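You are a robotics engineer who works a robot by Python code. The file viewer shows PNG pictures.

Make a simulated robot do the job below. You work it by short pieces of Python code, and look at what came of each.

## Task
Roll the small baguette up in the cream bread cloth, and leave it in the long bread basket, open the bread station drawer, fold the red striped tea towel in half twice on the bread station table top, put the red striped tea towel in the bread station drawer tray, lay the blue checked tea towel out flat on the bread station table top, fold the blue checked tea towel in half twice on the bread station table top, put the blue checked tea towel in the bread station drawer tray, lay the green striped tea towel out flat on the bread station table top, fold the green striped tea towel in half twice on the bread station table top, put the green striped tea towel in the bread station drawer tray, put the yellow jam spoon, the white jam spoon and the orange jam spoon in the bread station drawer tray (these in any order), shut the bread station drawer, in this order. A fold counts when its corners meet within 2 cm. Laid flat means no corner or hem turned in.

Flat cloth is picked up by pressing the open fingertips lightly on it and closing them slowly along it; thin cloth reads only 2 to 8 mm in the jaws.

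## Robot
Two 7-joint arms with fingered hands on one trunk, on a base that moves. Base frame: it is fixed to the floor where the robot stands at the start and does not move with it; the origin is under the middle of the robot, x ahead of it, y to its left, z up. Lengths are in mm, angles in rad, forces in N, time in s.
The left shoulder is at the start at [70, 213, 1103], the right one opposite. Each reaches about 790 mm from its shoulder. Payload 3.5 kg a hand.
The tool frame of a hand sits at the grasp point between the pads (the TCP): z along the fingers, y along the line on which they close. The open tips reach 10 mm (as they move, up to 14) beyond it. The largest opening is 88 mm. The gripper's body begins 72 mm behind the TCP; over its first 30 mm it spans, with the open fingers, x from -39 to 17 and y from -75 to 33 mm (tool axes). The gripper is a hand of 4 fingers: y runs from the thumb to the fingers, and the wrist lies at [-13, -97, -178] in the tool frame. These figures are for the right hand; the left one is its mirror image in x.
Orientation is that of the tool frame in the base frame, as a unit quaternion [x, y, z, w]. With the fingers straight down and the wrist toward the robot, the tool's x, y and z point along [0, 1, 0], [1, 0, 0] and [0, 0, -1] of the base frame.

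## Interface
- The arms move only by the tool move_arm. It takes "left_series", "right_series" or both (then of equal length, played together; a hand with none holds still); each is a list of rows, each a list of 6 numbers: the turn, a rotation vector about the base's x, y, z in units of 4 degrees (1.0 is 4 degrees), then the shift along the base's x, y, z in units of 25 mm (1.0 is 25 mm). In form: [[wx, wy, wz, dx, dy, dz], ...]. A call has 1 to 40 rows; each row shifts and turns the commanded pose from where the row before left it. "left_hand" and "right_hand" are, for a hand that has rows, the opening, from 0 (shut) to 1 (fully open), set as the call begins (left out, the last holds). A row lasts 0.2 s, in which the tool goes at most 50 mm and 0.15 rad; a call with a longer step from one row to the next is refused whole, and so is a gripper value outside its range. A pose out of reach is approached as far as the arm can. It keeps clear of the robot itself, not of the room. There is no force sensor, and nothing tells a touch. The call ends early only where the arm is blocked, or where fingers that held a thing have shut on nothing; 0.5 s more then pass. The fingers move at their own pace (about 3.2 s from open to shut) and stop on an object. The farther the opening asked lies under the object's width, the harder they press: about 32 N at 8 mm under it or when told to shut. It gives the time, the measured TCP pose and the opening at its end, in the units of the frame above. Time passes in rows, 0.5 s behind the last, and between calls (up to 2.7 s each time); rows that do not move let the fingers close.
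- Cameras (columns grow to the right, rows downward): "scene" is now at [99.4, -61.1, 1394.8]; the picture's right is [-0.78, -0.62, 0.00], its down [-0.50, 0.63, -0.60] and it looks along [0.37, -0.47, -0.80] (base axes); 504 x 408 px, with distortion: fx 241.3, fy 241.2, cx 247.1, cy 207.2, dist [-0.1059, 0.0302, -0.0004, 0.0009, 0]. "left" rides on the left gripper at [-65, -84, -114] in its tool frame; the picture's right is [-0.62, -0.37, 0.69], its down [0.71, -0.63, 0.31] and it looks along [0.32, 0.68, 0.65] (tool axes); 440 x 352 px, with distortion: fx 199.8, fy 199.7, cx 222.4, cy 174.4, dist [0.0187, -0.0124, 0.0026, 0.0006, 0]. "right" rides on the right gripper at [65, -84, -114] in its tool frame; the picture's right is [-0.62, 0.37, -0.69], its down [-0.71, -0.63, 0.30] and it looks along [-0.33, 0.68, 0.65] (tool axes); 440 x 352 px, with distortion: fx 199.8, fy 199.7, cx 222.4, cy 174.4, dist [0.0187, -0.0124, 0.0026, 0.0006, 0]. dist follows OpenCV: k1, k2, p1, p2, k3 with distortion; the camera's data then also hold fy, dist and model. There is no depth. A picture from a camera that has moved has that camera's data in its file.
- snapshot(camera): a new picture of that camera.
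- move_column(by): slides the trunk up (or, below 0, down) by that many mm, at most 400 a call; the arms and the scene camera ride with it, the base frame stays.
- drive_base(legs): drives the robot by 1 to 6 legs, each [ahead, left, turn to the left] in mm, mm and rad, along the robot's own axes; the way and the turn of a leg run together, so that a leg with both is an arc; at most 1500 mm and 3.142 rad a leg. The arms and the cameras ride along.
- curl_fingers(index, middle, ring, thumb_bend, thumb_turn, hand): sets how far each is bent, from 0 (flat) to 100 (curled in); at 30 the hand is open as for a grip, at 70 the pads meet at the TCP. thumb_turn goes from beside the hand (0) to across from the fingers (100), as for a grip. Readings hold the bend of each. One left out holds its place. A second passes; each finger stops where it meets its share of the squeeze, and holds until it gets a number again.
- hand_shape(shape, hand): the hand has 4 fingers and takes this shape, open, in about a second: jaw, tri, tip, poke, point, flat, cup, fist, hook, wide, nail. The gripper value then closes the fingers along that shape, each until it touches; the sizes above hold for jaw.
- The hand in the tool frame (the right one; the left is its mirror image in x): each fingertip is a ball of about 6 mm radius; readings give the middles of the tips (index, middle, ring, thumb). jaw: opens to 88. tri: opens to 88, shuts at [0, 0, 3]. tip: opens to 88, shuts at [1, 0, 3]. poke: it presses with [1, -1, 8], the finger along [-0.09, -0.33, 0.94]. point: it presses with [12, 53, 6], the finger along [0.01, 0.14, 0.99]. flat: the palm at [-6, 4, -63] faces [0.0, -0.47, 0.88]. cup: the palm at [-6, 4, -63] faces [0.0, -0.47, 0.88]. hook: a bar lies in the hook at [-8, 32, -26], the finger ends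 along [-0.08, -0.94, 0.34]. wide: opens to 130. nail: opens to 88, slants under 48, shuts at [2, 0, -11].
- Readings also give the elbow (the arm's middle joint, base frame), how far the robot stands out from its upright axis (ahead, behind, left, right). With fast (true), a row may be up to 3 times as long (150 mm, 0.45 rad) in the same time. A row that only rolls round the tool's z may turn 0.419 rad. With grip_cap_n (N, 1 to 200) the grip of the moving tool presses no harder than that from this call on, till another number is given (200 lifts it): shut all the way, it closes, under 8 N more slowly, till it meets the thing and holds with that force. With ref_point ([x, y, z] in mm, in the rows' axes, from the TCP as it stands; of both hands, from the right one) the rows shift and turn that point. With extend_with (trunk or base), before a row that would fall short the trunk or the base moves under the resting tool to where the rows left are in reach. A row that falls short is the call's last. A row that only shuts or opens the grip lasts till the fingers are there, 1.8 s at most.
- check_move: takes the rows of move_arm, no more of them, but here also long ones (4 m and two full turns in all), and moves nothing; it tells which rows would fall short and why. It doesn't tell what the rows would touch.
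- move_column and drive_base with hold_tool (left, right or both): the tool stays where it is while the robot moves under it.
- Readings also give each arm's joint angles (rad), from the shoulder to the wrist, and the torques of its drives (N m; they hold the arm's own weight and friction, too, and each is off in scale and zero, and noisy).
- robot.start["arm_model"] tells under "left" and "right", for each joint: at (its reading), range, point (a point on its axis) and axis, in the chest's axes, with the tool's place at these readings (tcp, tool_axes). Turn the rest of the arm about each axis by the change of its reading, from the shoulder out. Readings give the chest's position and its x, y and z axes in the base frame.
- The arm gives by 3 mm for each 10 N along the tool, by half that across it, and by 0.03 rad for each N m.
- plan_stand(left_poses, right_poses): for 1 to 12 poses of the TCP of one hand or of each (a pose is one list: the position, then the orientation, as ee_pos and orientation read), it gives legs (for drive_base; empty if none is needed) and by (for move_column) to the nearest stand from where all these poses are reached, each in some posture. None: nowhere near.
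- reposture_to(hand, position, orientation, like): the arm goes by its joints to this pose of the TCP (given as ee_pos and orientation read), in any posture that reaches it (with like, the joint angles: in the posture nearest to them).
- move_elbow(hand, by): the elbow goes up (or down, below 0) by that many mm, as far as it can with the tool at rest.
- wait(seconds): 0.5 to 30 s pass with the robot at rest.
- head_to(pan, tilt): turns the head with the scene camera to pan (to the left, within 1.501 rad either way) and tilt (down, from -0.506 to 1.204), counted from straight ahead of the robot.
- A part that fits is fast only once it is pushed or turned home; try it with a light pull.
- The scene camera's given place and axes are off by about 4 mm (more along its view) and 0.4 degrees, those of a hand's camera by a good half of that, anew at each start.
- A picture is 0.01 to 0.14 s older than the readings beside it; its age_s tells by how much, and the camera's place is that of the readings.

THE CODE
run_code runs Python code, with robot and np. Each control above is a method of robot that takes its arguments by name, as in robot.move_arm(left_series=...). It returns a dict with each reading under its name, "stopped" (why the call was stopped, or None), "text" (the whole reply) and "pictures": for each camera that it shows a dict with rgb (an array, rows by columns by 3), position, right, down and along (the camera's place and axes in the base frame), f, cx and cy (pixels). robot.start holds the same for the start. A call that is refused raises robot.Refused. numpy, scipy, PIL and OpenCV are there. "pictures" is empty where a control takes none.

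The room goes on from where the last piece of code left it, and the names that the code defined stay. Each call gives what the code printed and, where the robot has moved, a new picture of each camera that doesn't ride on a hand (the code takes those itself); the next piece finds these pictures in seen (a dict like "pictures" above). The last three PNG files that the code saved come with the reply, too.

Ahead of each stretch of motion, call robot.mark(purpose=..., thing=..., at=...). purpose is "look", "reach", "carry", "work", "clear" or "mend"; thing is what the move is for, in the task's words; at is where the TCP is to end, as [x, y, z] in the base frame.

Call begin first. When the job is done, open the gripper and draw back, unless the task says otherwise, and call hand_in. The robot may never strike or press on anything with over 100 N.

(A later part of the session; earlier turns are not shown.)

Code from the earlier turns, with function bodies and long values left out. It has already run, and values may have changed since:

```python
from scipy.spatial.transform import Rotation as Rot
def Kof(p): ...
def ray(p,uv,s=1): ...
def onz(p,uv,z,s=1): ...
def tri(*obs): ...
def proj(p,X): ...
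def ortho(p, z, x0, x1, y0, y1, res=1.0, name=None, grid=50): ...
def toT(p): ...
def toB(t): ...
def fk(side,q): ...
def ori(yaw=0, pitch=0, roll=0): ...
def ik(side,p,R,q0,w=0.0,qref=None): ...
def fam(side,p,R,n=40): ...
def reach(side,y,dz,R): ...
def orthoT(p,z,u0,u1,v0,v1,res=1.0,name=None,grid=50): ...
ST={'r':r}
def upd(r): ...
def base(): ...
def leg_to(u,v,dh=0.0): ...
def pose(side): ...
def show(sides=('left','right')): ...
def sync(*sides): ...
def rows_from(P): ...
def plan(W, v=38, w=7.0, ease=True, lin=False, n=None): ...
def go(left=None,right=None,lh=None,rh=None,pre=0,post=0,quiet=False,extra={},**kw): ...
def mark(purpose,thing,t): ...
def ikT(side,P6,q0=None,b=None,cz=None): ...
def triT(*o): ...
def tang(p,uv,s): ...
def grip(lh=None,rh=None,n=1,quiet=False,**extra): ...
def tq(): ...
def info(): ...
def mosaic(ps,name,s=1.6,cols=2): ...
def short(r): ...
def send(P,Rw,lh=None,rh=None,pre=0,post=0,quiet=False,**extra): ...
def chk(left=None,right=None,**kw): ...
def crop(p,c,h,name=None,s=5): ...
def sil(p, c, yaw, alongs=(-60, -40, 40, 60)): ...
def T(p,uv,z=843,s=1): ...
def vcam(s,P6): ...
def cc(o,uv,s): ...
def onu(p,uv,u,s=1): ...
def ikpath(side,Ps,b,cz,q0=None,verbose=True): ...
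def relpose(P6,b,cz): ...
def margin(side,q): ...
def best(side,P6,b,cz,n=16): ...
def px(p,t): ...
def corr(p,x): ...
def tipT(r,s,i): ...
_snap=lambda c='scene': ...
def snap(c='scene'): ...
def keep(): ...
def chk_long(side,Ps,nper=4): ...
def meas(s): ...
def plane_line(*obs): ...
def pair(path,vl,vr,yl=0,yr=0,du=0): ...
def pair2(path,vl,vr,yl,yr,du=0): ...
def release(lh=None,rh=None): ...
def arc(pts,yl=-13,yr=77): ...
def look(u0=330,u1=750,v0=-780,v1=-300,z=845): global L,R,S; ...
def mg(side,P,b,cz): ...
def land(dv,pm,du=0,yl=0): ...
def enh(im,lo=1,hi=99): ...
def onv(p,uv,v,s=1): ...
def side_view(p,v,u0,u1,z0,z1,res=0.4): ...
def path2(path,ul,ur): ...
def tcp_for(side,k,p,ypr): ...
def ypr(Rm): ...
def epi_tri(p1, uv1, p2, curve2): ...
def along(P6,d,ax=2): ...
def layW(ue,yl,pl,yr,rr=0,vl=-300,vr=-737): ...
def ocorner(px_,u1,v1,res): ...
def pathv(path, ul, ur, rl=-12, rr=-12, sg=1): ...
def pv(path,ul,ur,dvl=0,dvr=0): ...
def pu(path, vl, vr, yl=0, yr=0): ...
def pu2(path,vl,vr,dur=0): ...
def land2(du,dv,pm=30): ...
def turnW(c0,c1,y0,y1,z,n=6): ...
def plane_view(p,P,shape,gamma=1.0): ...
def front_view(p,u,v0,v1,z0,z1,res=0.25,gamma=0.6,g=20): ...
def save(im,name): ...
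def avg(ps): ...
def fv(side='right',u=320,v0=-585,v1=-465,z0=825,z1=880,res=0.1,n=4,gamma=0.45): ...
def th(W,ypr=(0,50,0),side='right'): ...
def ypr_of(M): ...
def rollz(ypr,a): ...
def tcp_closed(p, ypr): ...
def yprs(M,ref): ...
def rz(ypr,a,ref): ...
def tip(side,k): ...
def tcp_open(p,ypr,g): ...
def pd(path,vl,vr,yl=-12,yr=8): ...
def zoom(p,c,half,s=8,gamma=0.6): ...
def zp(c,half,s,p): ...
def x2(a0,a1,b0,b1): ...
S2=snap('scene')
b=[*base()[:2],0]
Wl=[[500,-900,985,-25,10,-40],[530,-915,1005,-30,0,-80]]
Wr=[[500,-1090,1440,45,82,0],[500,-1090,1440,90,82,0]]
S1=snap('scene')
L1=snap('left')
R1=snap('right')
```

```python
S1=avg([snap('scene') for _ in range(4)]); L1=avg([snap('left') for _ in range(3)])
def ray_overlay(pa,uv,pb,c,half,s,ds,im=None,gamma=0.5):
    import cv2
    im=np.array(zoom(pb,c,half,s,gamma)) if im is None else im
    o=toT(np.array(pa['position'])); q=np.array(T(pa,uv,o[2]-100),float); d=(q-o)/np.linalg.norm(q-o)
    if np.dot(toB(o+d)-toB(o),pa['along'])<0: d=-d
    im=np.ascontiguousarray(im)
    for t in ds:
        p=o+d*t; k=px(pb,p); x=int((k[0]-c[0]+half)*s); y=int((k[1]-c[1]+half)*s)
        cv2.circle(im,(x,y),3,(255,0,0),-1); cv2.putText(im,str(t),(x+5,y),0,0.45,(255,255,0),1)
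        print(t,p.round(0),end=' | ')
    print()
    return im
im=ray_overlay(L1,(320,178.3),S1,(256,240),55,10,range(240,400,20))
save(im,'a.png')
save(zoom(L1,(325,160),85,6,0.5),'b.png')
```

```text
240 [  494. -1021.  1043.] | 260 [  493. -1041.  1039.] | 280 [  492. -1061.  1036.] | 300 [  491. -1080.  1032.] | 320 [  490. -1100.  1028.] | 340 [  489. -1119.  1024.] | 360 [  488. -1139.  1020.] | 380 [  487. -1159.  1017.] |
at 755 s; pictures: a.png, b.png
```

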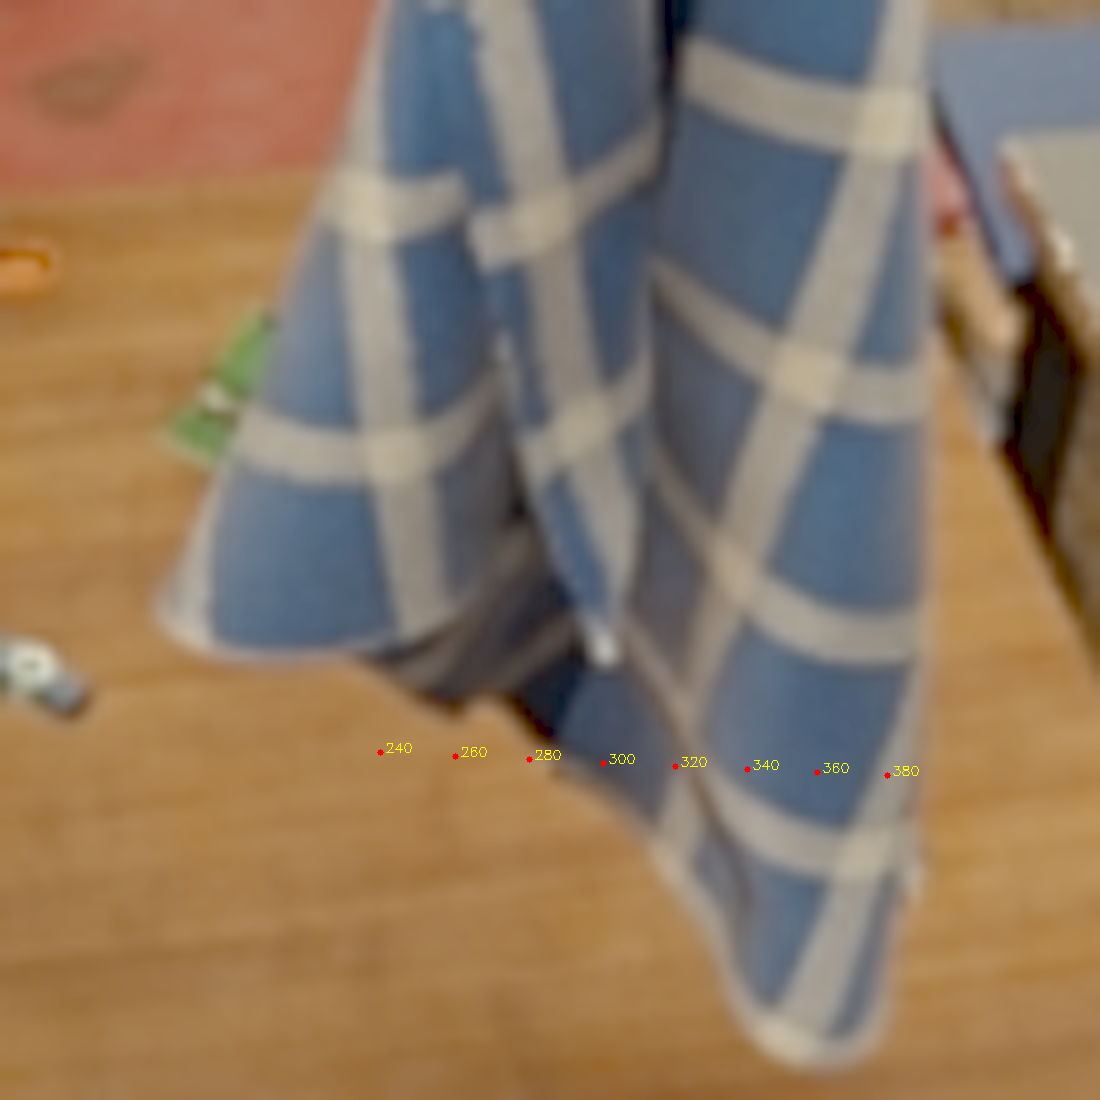

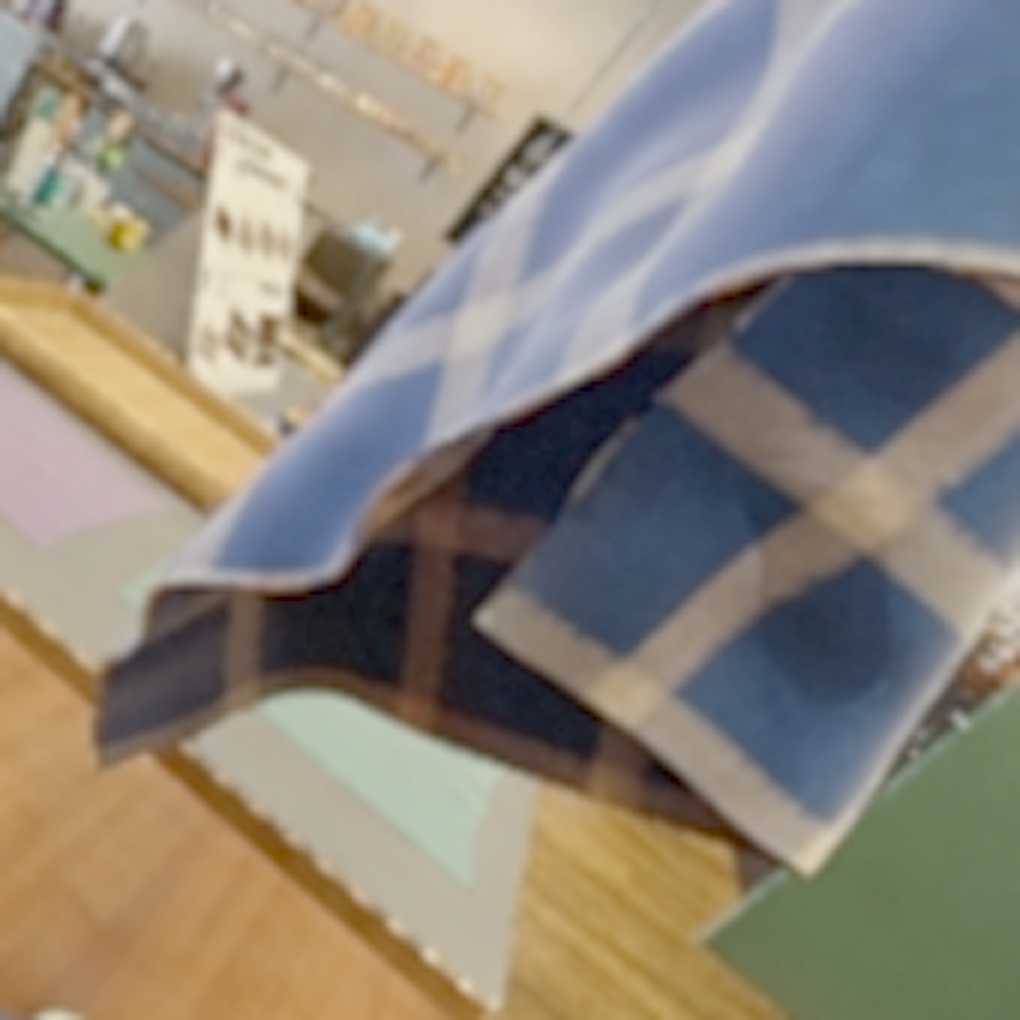

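```python
zl=lambda p: zp((325,160),85,6,p); zs=lambda p: zp((256,240),55,10,p)
pairs=dict(A=((475,620),(555,770)),c1=((635,700),(675,855)),c2=((805,860),(795,1035)),d1=((870,505),(690,720)),O=((100,765),(455,712)))
for k,(a,b_) in pairs.items(): print(k,triT((L1,zl(a),1),(S1,zs(b_),1)))
im=None
for a,ds in [((100,765),range(300,460,20)),((850,255),range(180,300,20)),((340,578),range(240,400,20)),((620,352),range(200,320,20)),((870,505),range(280,380,20))]:
    im=ray_overlay(L1,zl(a),S1,(256,240),55,10,ds,im)
save(im,'a.png')
```

```text
A (array([  491.3, -1067.3,  1032.9]), [1.2, 1.2])
c1 (array([  455.6, -1091.5,  1035.8]), [0.0, 0.0])
c2 (array([  405.1, -1110.3,  1026.4]), [0.2, 0.2])
d1 (array([  451.8, -1091. ,  1093. ]), [0.5, 0.5])
O (array([  543.9, -1046. ,   971.8]), [17.2, 17.2])
300 [  533. -1053.   955.] | 320 [  534. -1071.   946.] | 340 [  536. -1089.   937.] | 360 [  538. -1107.   928.] | 380 [  540. -1124.   919.] | 400 [  541. -1142.   910.] | 420 [  543. -1160.   901.] | 440 [  545. -1178.   892.] | 
180 [ 495. -964. 1112.] | 200 [ 494. -984. 1115.] | 220 [  493. -1004.  1117.] | 240 [  491. -1024.  1120.] | 260 [  490. -1044.  1122.] | 280 [  489. -1063.  1125.] | 
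240 [  517. -1020.  1034.] | 260 [  518. -1039.  1030.] | 280 [  519. -1059.  1025.] | 300 [  520. -1078.  1021.] | 320 [  520. -1097.  1016.] | 340 [  521. -1117.  1012.] | 360 [  522. -1136.  1007.] | 380 [  523. -1156.  1003.] | 
200 [ 507. -986. 1091.] | 220 [  507. -1006.  1091.] | 240 [  507. -1026.  1092.] | 260 [  507. -1046.  1092.] | 280 [  507. -1066.  1092.] | 300 [  507. -1086.  1092.] | 
280 [  457. -1062.  1093.] | 300 [  454. -1081.  1093.] | 320 [  450. -1101.  1094.] | 340 [  447. -1121.  1094.] | 360 [  443. -1140.  1094.] |
at 755 s; pictures: a.png
```

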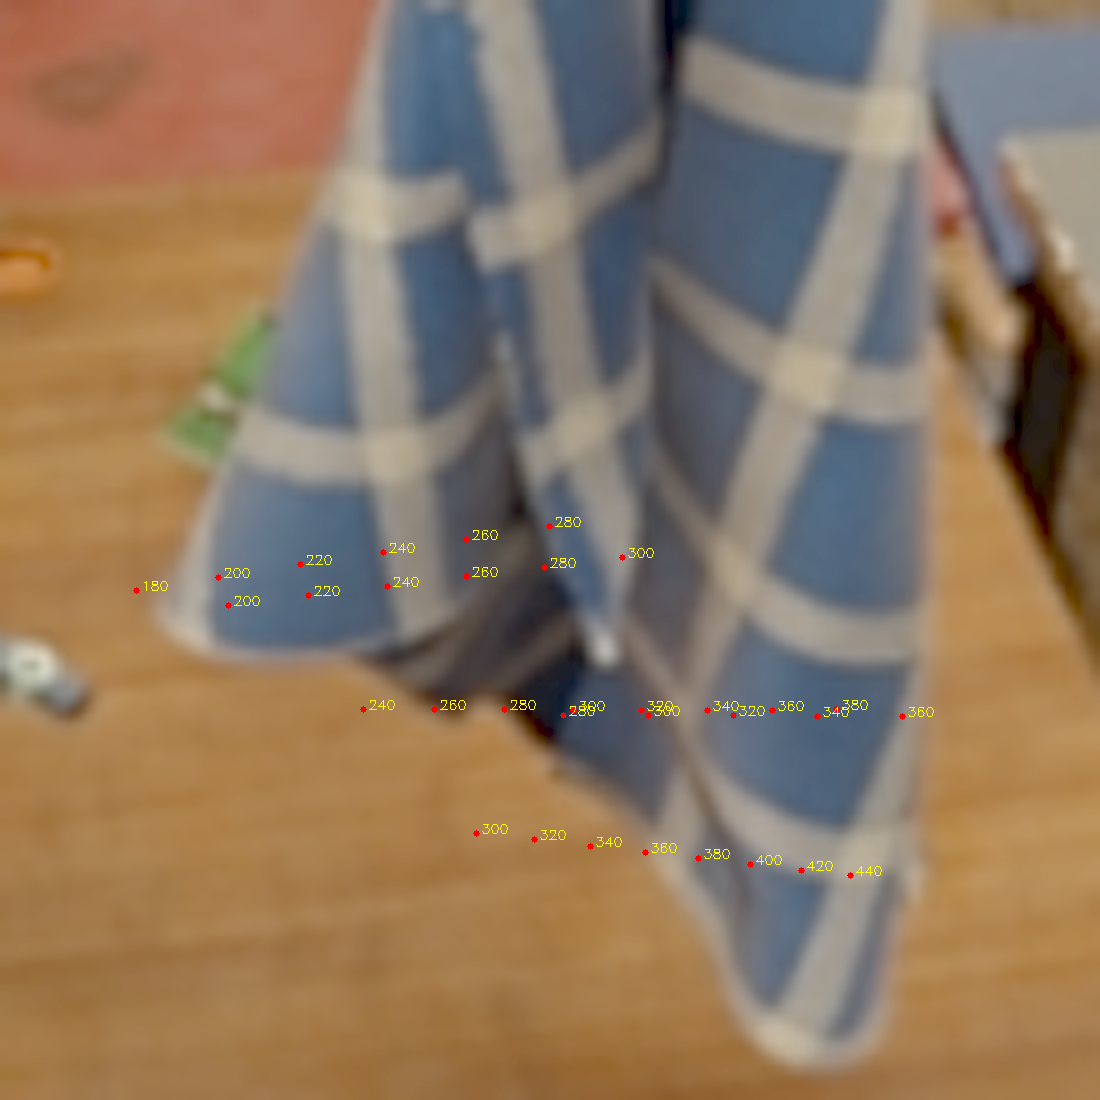

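```python
b=[*base()[:2],0]
for dz in (0,80):
  for dv in (0,90):
    print('dz',dz,'dv',dv)
    for ro in (-100,-120,-135,-150):
        print(ro,[mg('left',[480,-1075+dv,1045+dz,y,0,ro],b,1223) for y in (0,-15,-30,-45)])
print([ (y,mg('right',[500,-1000,1500,y,82,0],b,1223),mg('right',[500,-1090,1440,y,82,0],b,1223)) for y in (90,100,110)])
```

```text
dz 0 dv 0
-100 [0.84, 0.82, 0.72, 0.49]
-120 [0.66, 0.65, 0.57, 0.31]
-135 [0.45, 0.41, 0.43, -1]
-150 [0.18, 0.23, 0.27, -1]
dz 0 dv 90
-100 [0.84, 1.04, 0.93, 0.74]
-120 [0.48, 0.81, 0.77, 0.62]
-135 [0.54, 0.62, 0.63, 0.51]
-150 [0.39, 0.44, 0.36, 0.4]
dz 80 dv 0
-100 [0.76, 0.9, 0.81, 0.63]
-120 [0.65, 0.61, 0.62, 0.54]
-135 [0.54, 0.61, 0.55, 0.47]
-150 [0.36, 0.42, 0.42, 0.37]
dz 80 dv 90
-100 [0.68, 0.74, 0.96, 0.85]
-120 [0.74, 0.79, 0.83, 0.75]
-135 [0.45, 0.55, 0.73, 0.63]
-150 [0.4, 0.51, 0.6, 0.52]
[(90, 0.67, 0.73), (100, 0.42, 0.59), (110, -1, 0.35)]
at 755 s; pictures: none, as the robot has not moved
```

```python
OA=(-35,0,-130)
G=np.array([479.7,-1075.1,1137.0])
Wl=[[520,-950,1035,-33,0,-108],[*(G+[16,28,-66]),*OA]]
Wr=[[500,-1090,1515,90,82,0],[500,-1090,1530,90,82,0]]
ok=chk(left=Wl,right=Wr,v=80,w=22)
print(mg('left',[*G,*OA],b,1223))
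if ok:
    mark('reach','blue checked tea towel',G)
    go(left=Wl,right=Wr,lh=0.45,v=80,w=22,post=3)
    S1=avg([snap('scene') for _ in range(3)]); L1=avg([snap('left') for _ in range(2)])
    save(zoom(S1,(256,215),70,8,0.5),'a.png')
    save(zoom(L1,(264,176),176,3,0.5),'b.png')
    print(tip('left',0),tip('left',3))
```

```text
9 rows: every row is in reach
0.61
t 758.3 stopped None base [ -55.38 -966.97   -0.  ] chest z 1222.4
  left [  495.9 -1046.5  1071.2] ypr [ -34.6   -0.1 -130. ] gap 39.7 bend [52.0, 93.0, 95.0, 52.0, 100.0] elbow [ 271. -780. 1071.] q [ 0.95 -0.03  2.51  0.41  1.04 -1.1  -1.1 ]
  right [  500.1 -1090.9  1530.5] ypr [89.4 82.3  0.5] gap 0.0 bend [71.0, 100.0, 100.0, 70.0, 100.0] elbow [  267. -1321.  1293.] q [ 1.79  0.58  2.13  0.92  0.02 -1.06 -1.1 ]
   err left [ 0.2  0.6  0.2  0.4 -0.1 -0. ]
   err right [ 0.1 -0.9  0.5 -0.6  0.3  0.5]
[  515.11 -1062.69  1073.49] [  472.86 -1032.54  1073.95]
at 759 s; pictures: scene, a.png, b.png
```

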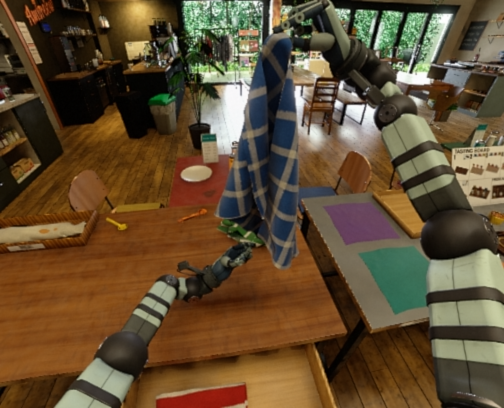

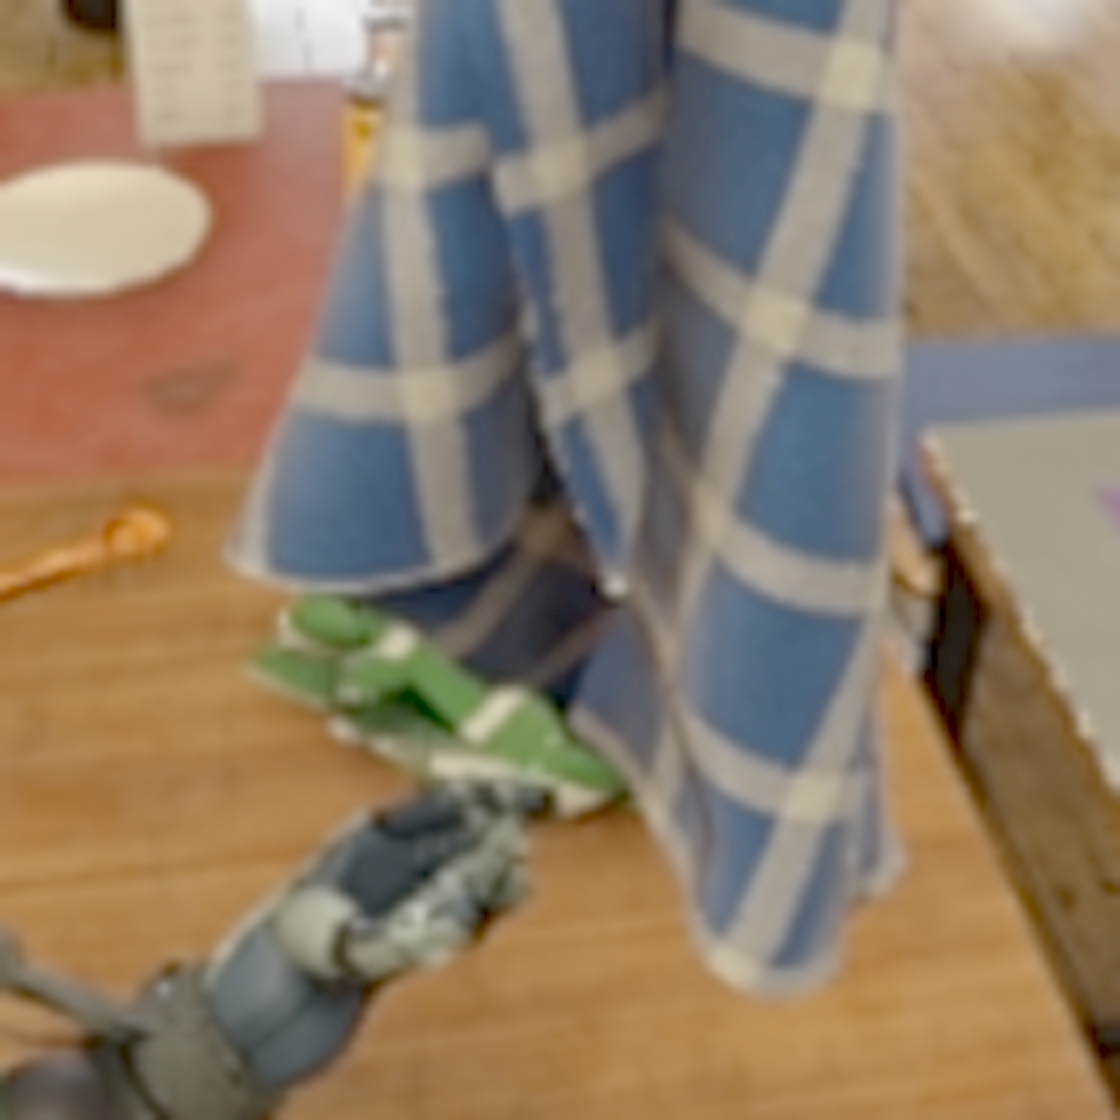

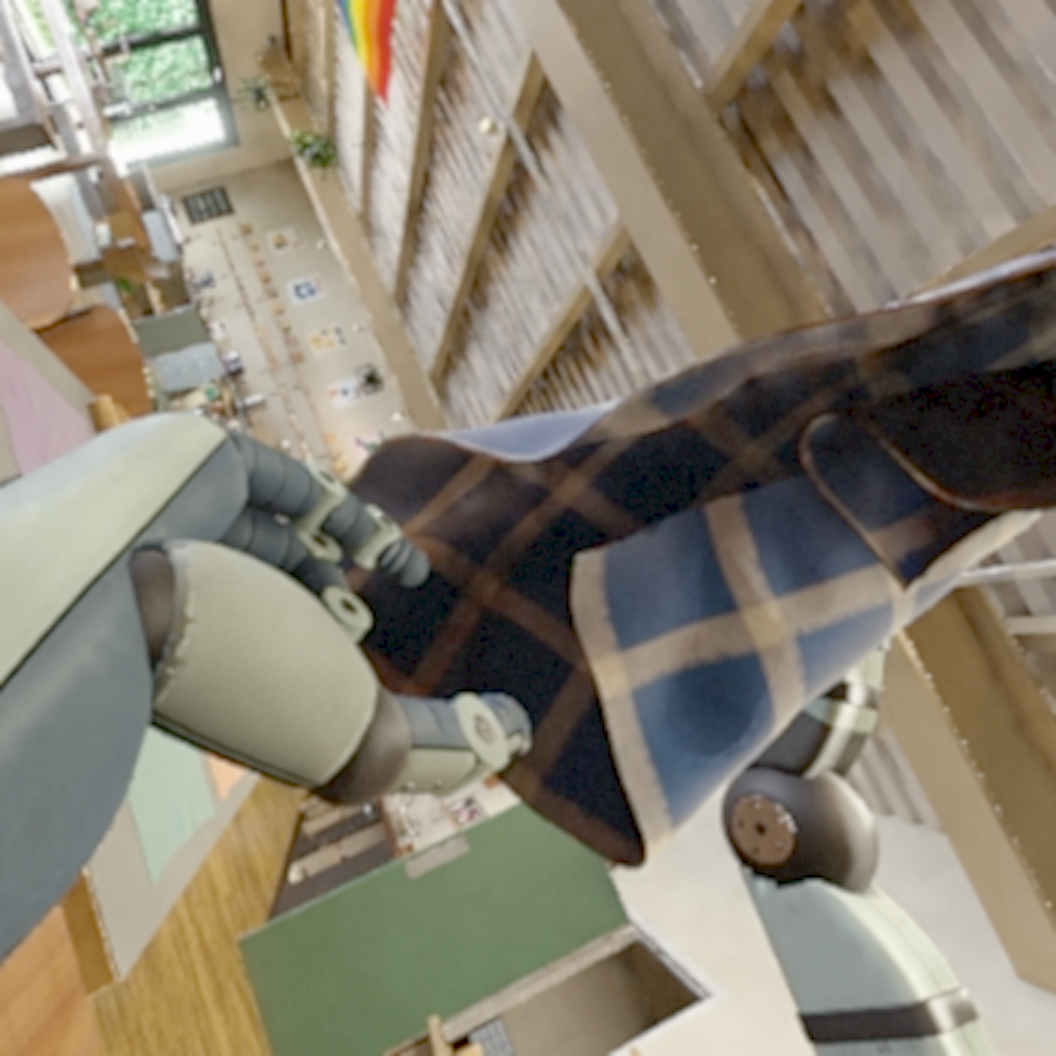

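```python
S1=snap('scene'); L1=snap('left')
zl=lambda p: zp((264,176),176,3,p); zs=lambda p: zp((256,215),70,8,p)
pairs=dict(A=((575,552),(570,715)),c1=((612,675),(665,785)),d1=((765,625),(688,625)),idx=((410,568),(535,800)),thb=((510,728),(510,885)))
for k,(a,b_) in pairs.items(): print(k,triT((L1,zl(a),1),(S1,zs(b_),1)))
print(px(L1,tip('left',0)),zl((410,568)),px(L1,tip('left',3)),zl((510,728)))
print(px(S1,tip('left',0)),zs((535,800)),px(S1,tip('left',3)),zs((510,885)))
save(zoom(S1,(256,240),28,18,0.5),'a.png'); save(zoom(L1,(270,205),60,9,0.5),'b.png')
```

```text
A (array([  499.9, -1068.9,  1124.2]), [1.2, 1.2])
c1 (array([  460. , -1089.7,  1128.5]), [0.9, 0.9])
d1 (array([  455.2, -1092.5,  1190.7]), [3.3, 3.3])
idx (array([  513.4, -1061.3,  1073.9]), [1.0, 1.0])
thb (array([  468.5, -1046.2,  1081.7]), [2.2, 2.2])
[222.9  188.93] (224.66666666666666, 189.33333333333334) [251.57 240.26] (258.0, 242.66666666666666)
[253.17 244.23] (252.875, 245.0) [244.01 257.92] (249.75, 255.625)
at 759 s; pictures: a.png, b.png
```

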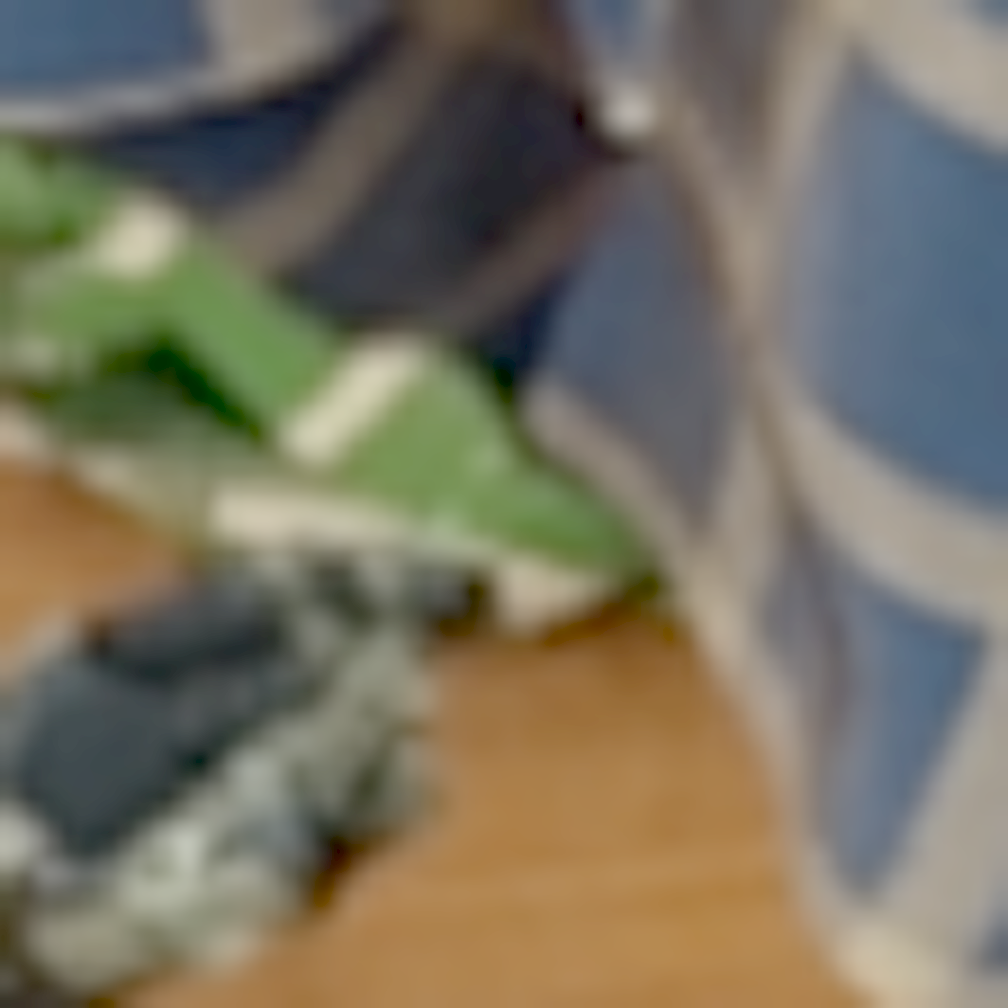

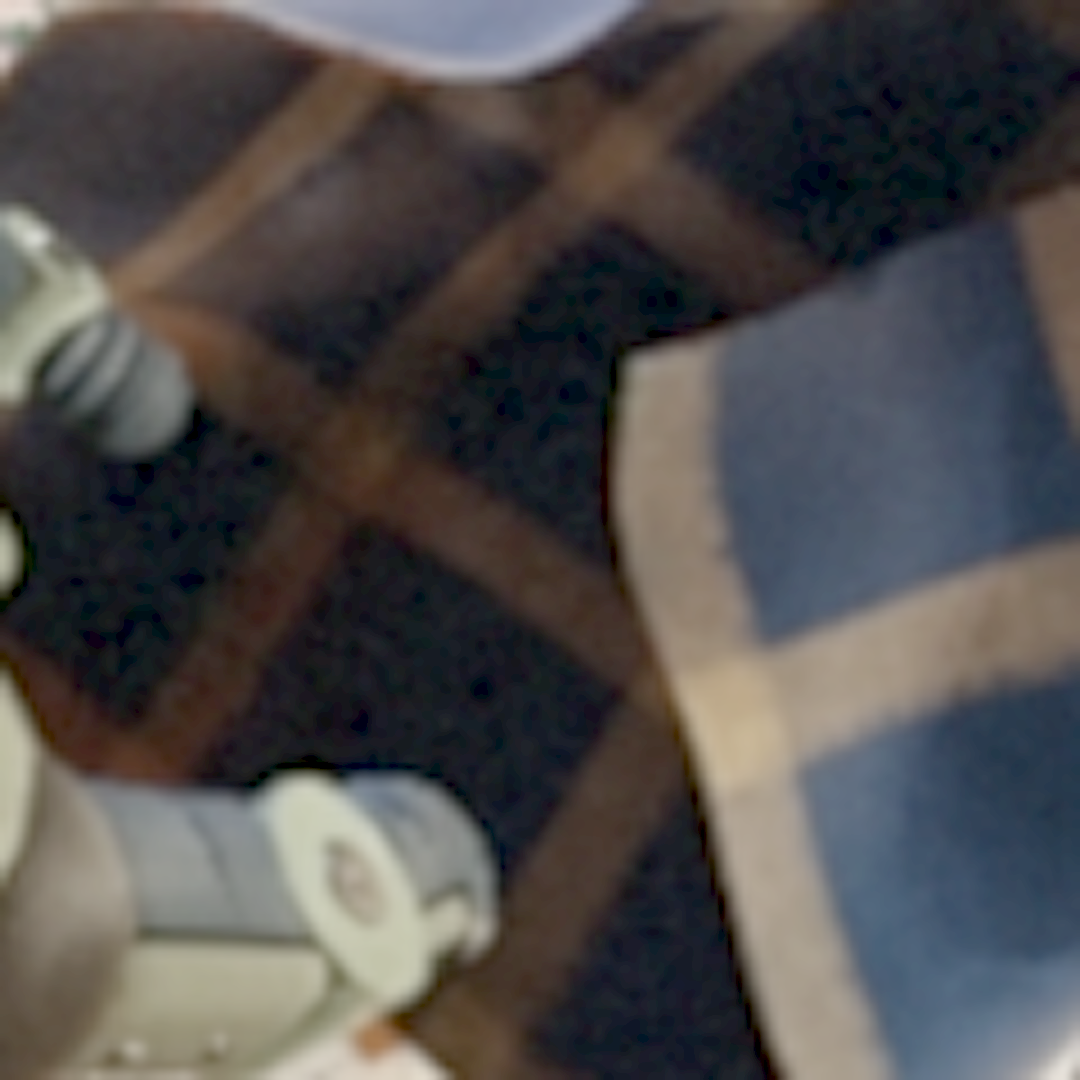

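```python
G=np.array([488.0,-1077.0,1138.0]); OA=(-38,0,-130)
Wl=[[*(G+[4,6,-30]),*OA],[*G,*OA]]
if chk(left=Wl,v=70):
    go(left=Wl,v=70,post=2)
    S1=snap('scene'); L1=snap('left')
    save(zoom(S1,(256,232),30,16,0.5),'a.png'); save(zoom(L1,(255,205),70,8,0.5),'b.png')
    print(tip('left',0),tip('left',3))
```

```text
2 rows: every row is in reach
t 759.6 stopped None base [ -55.38 -966.97   -0.  ] chest z 1222.8
  left [  488.5 -1076.2  1138. ] ypr [ -38.2    0.1 -129.9] gap 39.7 bend [52.0, 93.0, 95.0, 52.0, 100.0] elbow [ 296. -824. 1148.] q [ 1.22 -0.19  2.56  0.03  1.35 -1.12 -1.35]
   err left [ 0.5  0.8  0.  -0.2  0.1  0.1]
[  506.65 -1093.58  1140.36] [  466.37 -1060.83  1140.66]
at 761 s; pictures: scene, a.png, b.png
```

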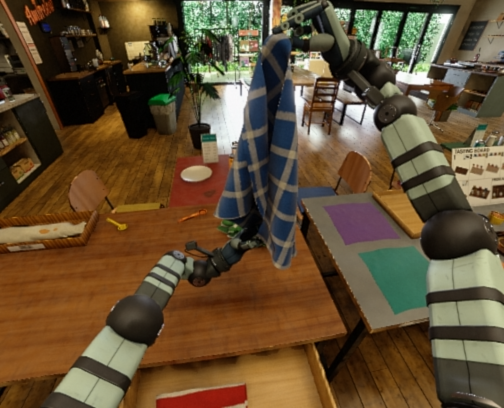

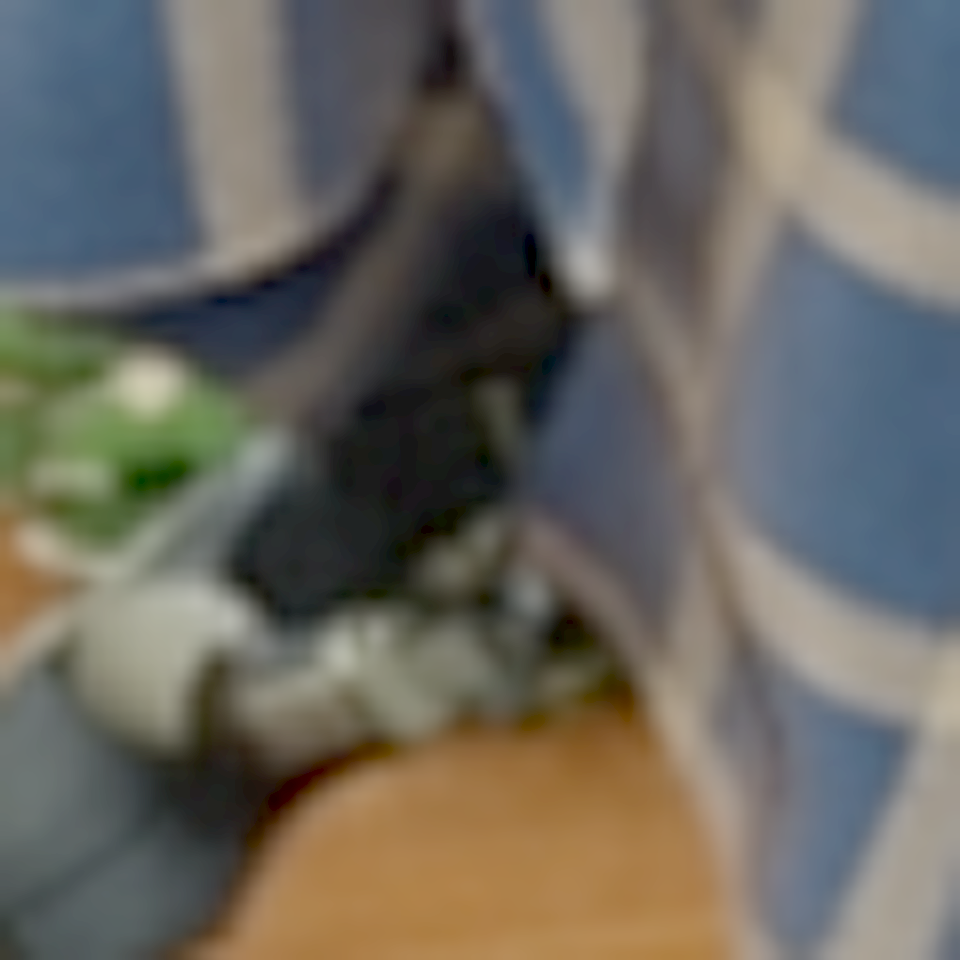

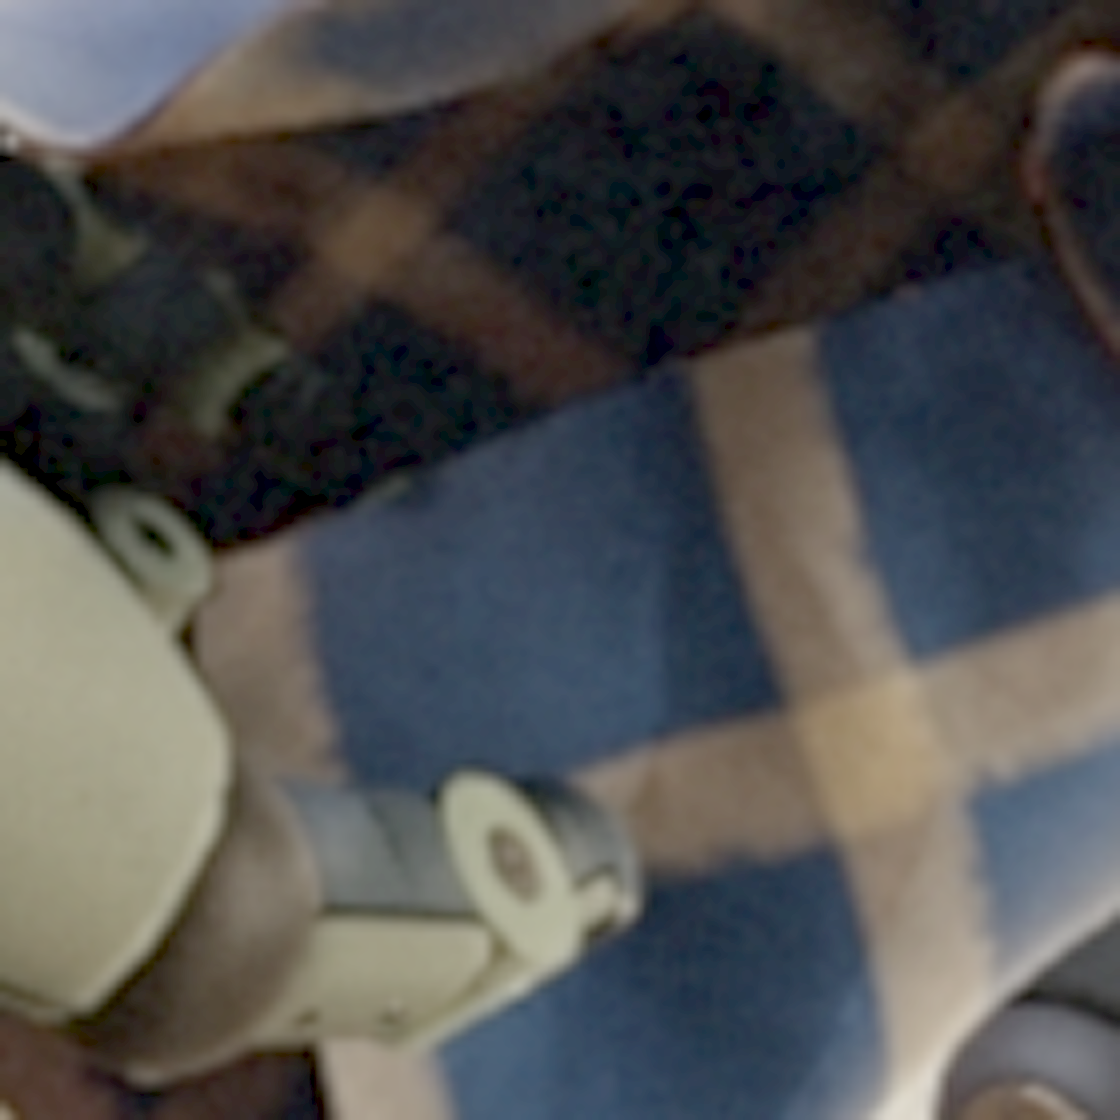

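```python
grip(lh=0,n=8,grip_cap_n=9,quiet=True)
grip(lh=0,grip_cap_n=9)
L1=snap('left'); save(zoom(L1,(255,205),70,8,0.5),'b.png')
b=[*base()[:2],0]
for P in ([450,-740,1230,0,0,-80],[450,-740,1230,-20,20,-60],[450,-740,1230,-30,30,-40],[450,-740,1230,-45,45,0]):
    print(P,mg('left',P,b,1223), ori(*P[3:]).round(2).T.tolist())
```

```text
t 765.1 stopped None base [ -55.38 -966.97   -0.  ] chest z 1222.8
  left [  488.6 -1076.5  1137.6] ypr [ -38.2    0.1 -129.9] gap 0.0 bend [67.0, 100.0, 100.0, 32.0, 100.0] elbow [ 296. -824. 1147.] q [ 1.22 -0.19  2.56  0.03  1.35 -1.12 -1.35]
   tips [[-0.9, 4.2, 3.5], [7.2, -1.9, -48.7], [21.0, -3.7, -55.4], [0.0, -3.9, 4.3]] err [ 0.6  0.5 -0.4 -0.2  0.1  0.1]
[450, -740, 1230, 0, 0, -80] 0.61 [[0.0, 0.17, -0.98], [1.0, 0.0, 0.0], [0.0, -0.98, -0.17]]
[450, -740, 1230, -20, 20, -60] 0.82 [[0.45, 0.37, -0.81], [0.88, -0.32, 0.34], [-0.14, -0.87, -0.47]]
[450, -740, 1230, -30, 30, -40] 0.68 [[0.66, 0.5, -0.56], [0.75, -0.43, 0.5], [0.01, -0.75, -0.66]]
[450, -740, 1230, -45, 45, 0] 0.45 [[0.71, 0.71, 0.0], [0.5, -0.5, 0.71], [0.5, -0.5, -0.71]]
at 765 s; pictures: scene, b.png
```

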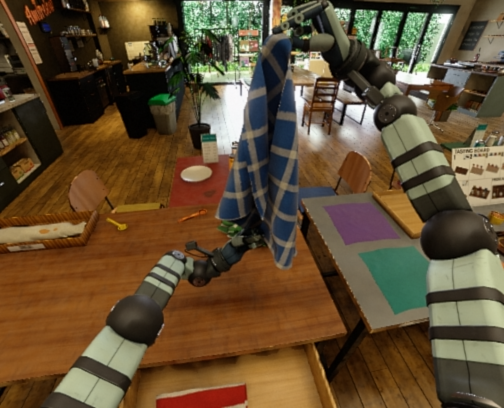

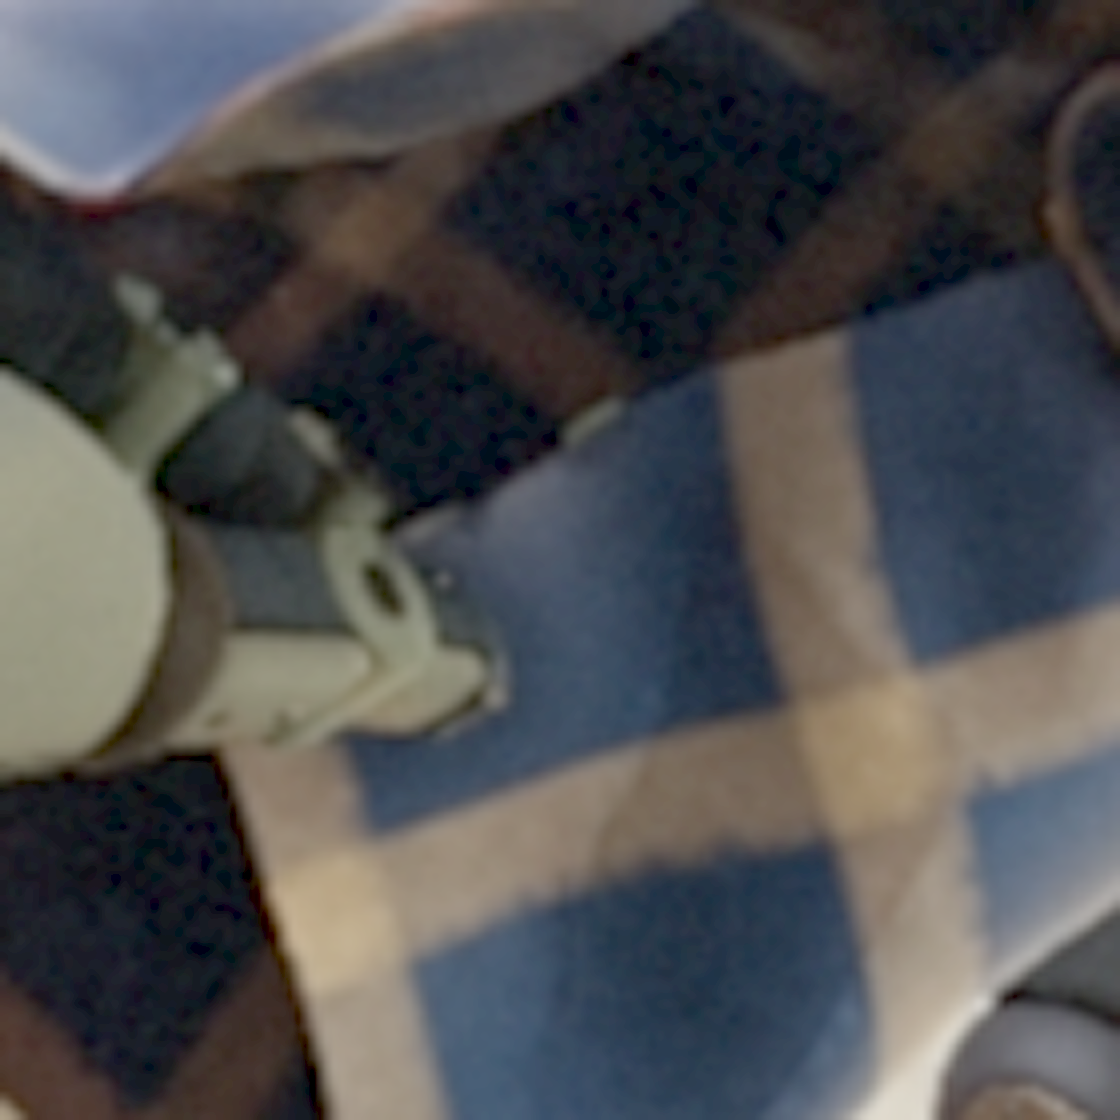

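```python
for p in (0,15,30,45):
    print(p,[mg('right',[450,-1160,z,0,p,0],b,1223) for z in (1180,1230)],[mg('left',[450,-770,z,-10,p,-40],b,1223) for z in (1180,1230)])
Wl=[[445,-1015,1140,-25,5,-118],[430,-875,1165,-15,12,-85],[445,-795,1195,-10,18,-58],[450,-768,1215,-8,22,-42]]
Wr=[[492,-1110,1495,62,78,0],[475,-1150,1420,28,66,0],[460,-1160,1315,8,48,0],[450,-1160,1215,0,30,0]]
for l,r in zip(Wl,Wr): print(np.linalg.norm(np.array(l[:3])-r[:3]).round(),mg('left',l,b,1223),mg('right',r,b,1223))
ok=chk(left=Wl,right=Wr,v=130,w=30)
```

```text
0 [0.25, 0.09] [0.65, 0.58]
15 [0.16, 0.24] [0.51, 0.57]
30 [0.14, 0.21] [0.4, 0.43]
45 [-1, 0.05] [0.35, 0.35]
370.0 0.85 0.91
378.0 0.62 0.43
385.0 0.27 0.22
392.0 0.46 0.18
17 rows: left hand would fall short: row 1, 2, 3, 4, 5, 6, 7, 8, 9, 10, 11, 12, 13, 14, 15, 16 (row 1: joint 3, 4 at its end (1 is at the shoulder); short by 9.0 mm and 0.035 rad; another posture of the arm reaches the last pose; with extend_with the robot looks for a place from which the rows are in reach)
at 765 s; pictures: scene
```

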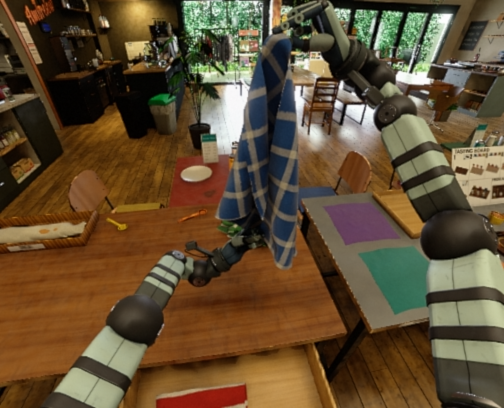

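```python
q0=np.array(ST['r']['left_joint angles']); print(q0)
for a in (0.03,0.2,0.4,0.6,0.8,1.0,1.2):
    q=q0.copy(); q[3]=a; F=fk('left',q); print(a,np.linalg.norm(F[2][5]-F[2][1]).round(1),np.linalg.norm(F[0]-F[2][1]).round(1))
print(ST['r']['chest position'],ST['r']['chest axes'])
```

```text
[ 1.22 -0.19  2.56  0.03  1.35 -1.12 -1.35]
0.03 538.1 572.4
0.2 540.4 557.9
0.4 538.3 536.0
0.6 531.0 509.3
0.8 518.5 478.0
1.0 501.0 442.7
1.2 478.6 403.9
[-213.0, -944.3, 1222.8] [[0.9847, -0.1744, -0.0042], [0.1744, 0.9847, 0.0012], [0.004, -0.0019, 1.0]]
at 765 s; pictures: none, as the robot has not moved
```

```python
P1=[442,-1005,1150,-25,5,-116]
bb=base(); cz=ST['r']['chest position'][2]
def TP(side,q,bb=None,cz=None):
    bb=base() if bb is None else bb; cz=ST['r']['chest position'][2] if cz is None else cz
    p,R,_,_=fk(side,q); Rb=Rot.from_euler('z',bb[2]).as_matrix()
    return Rb@p+np.array([bb[0]+4,bb[1]-3,cz])
print(TP('left',q0).round(1))
cands=[]
for qs in ([1.0,0.2,2.2,0.9,0.9,-1.0,-1.1],[1.16,0.43,1.99,0.9,0.9,-0.93,-1.19],[0.9,0.1,2.4,0.9,0.8,-1.0,-1.1]):
    q1,e=ikT('left',P1,np.array(qs)); print(q1.round(2),round(e,2),margin('left',q1).round(2))
    cands.append(q1)
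    for t in np.linspace(0,1,6): 
        p=TP('left',q0+(q1-q0)*t); print('   ',p.round(0),np.linalg.norm(p-[492,-1105,1470]).round())
```

```text
[  482.6 -1078.2  1141.8]
[ 0.6   0.38  2.55  1.59  0.48 -0.54 -0.57] 0.0 0.02
    [  483. -1078.  1142.] 329.0
    [  494. -1068.  1124.] 348.0
    [  499. -1054.  1114.] 359.0
    [  495. -1038.  1114.] 362.0
    [  477. -1021.  1126.] 354.0
    [  442. -1005.  1150.] 339.0
[ 0.6   0.38  2.55  1.59  0.48 -0.54 -0.57] 0.0 0.02
    [  483. -1078.  1142.] 329.0
    [  494. -1068.  1124.] 348.0
    [  499. -1054.  1114.] 359.0
    [  495. -1038.  1114.] 362.0
    [  477. -1021.  1126.] 354.0
    [  442. -1005.  1150.] 339.0
[ 0.6   0.38  2.55  1.59  0.48 -0.54 -0.57] 0.0 0.02
    [  483. -1078.  1142.] 329.0
    [  494. -1068.  1124.] 348.0
    [  499. -1054.  1114.] 359.0
    [  495. -1038.  1114.] 362.0
    [  477. -1021.  1126.] 354.0
    [  442. -1005.  1150.] 339.0
at 765 s; pictures: none, as the robot has not moved
```

```python
for P1 in ([442,-1005,1150,-25,5,-116],[450,-1010,1160,-32,0,-122],[440,-930,1170,-22,8,-100]):
    p,R=relpose(P1,bb,cz); F=fam('left',p,R,30)
    F=[f_ for f_ in F if f_[1][3]>0.4]
    print(P1)
    for el,q1 in sorted(F,key=lambda a:np.abs(a[1]-q0).sum())[:9]:
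        pts=np.array([TP('left',q0+(q1-q0)*t) for t in np.linspace(0,1,11)])
        print('  ',q1.round(2),margin('left',q1).round(2),el.round(),'maxd',np.linalg.norm(pts-[492,-1105,1470],axis=1).max().round(),'minz',pts[:,2].min().round(),'maxu',pts[:,0].max().round())
```

```text
[442, -1005, 1150, -25, 5, -116]
   [ 0.62  0.42  2.48  1.6   0.39 -0.55 -0.53] 0.09 [ 248.  318. -212.] maxd 364.0 minz 1111.0 maxu 504.0
   [ 0.74  0.53  2.21  1.61  0.08 -0.58 -0.36] 0.36 [ 260.  343. -186.] maxd 369.0 minz 1108.0 maxu 524.0
   [ 0.76  0.54  2.16  1.61  0.03 -0.58 -0.33] 0.41 [ 263.  346. -181.] maxd 370.0 minz 1108.0 maxu 527.0
   [ 0.84  0.58  2.    1.61 -0.13 -0.57 -0.24] 0.56 [ 271.  354. -164.] maxd 369.0 minz 1110.0 maxu 536.0
   [ 0.86  0.59  1.97  1.61 -0.17 -0.57 -0.22] 0.59 [ 273.  356. -161.] maxd 369.0 minz 1110.0 maxu 538.0
   [ 0.95  0.61  1.81  1.6  -0.33 -0.56 -0.14] 0.76 [ 282.  360. -144.] maxd 367.0 minz 1112.0 maxu 547.0
   [ 1.03  0.61  1.67  1.59 -0.46 -0.54 -0.07] 0.9 [ 291.  361. -129.] maxd 365.0 minz 1114.0 maxu 554.0
   [ 1.16  0.6   1.44  1.57 -0.67 -0.5   0.05] 0.8 [ 305.  359. -106.] maxd 362.0 minz 1118.0 maxu 563.0
   [ 1.28  0.57  1.24  1.54 -0.85 -0.44  0.14] 0.62 [317. 352. -85.] maxd 360.0 minz 1119.0 maxu 571.0
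[450, -1010, 1160, -32, 0, -122]
   [ 0.92  0.54  1.92  1.52 -0.21 -0.66 -0.01] 0.64 [ 287.  343. -153.] maxd 359.0 minz 1119.0 maxu 541.0
   [ 0.99  0.55  1.78  1.51 -0.36 -0.64  0.08] 0.78 [ 295.  345. -140.] maxd 359.0 minz 1120.0 maxu 549.0
   [ 1.    0.55  1.77  1.51 -0.37 -0.64  0.09] 0.8 [ 295.  345. -138.] maxd 359.0 minz 1120.0 maxu 550.0
   [ 1.07  0.55  1.64  1.5  -0.51 -0.62  0.16] 0.93 [ 303.  346. -125.] maxd 358.0 minz 1121.0 maxu 556.0
   [ 1.13  0.55  1.52  1.48 -0.62 -0.6   0.23] 0.84 [ 309.  344. -114.] maxd 357.0 minz 1122.0 maxu 562.0
   [ 1.14  0.55  1.51  1.48 -0.64 -0.59  0.24] 0.83 [ 310.  344. -112.] maxd 357.0 minz 1122.0 maxu 562.0
   [ 1.23  0.53  1.35  1.45 -0.8  -0.55  0.33] 0.67 [319. 339. -96.] maxd 356.0 minz 1122.0 maxu 570.0
   [ 1.31  0.49  1.18  1.42 -0.95 -0.49  0.42] 0.52 [328. 331. -81.] maxd 357.0 minz 1121.0 maxu 577.0
   [ 1.33  0.48  1.14  1.41 -0.99 -0.47  0.44] 0.48 [331. 329. -77.] maxd 358.0 minz 1121.0 maxu 579.0
[440, -930, 1170, -22, 8, -100]
   [ 0.69  0.7   2.55  1.74  0.49 -0.52 -0.54] 0.02 [ 237.  393. -167.] maxd 365.0 minz 1128.0 maxu 521.0
   [ 0.69  0.7   2.54  1.74  0.48 -0.52 -0.54] 0.02 [ 237.  393. -167.] maxd 365.0 minz 1128.0 maxu 521.0
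   [ 1.09  0.91  1.81  1.76 -0.16 -0.55 -0.24] 0.75 [252. 430. -87.] maxd 359.0 minz 1134.0 maxu 557.0
   [ 1.12  0.91  1.77  1.76 -0.19 -0.55 -0.22] 0.75 [253. 431. -84.] maxd 358.0 minz 1135.0 maxu 558.0
   [ 1.13  0.91  1.76  1.76 -0.2  -0.55 -0.22] 0.75 [254. 431. -82.] maxd 358.0 minz 1135.0 maxu 559.0
   [ 1.25  0.92  1.56  1.75 -0.34 -0.54 -0.15] 0.76 [260. 431. -64.] maxd 352.0 minz 1138.0 maxu 564.0
   [ 1.28  0.92  1.52  1.75 -0.38 -0.53 -0.14] 0.76 [262. 431. -59.] maxd 351.0 minz 1138.0 maxu 565.0
   [ 1.57  0.85  1.06  1.72 -0.72 -0.47  0.02] 0.75 [281. 420. -15.] maxd 351.0 minz 1140.0 maxu 575.0
   [ 1.72  0.76  0.78  1.69 -0.95 -0.4   0.12] 0.52 [296. 403.  13.] maxd 351.0 minz 1140.0 maxu 580.0
at 765 s; pictures: none, as the robot has not moved
```

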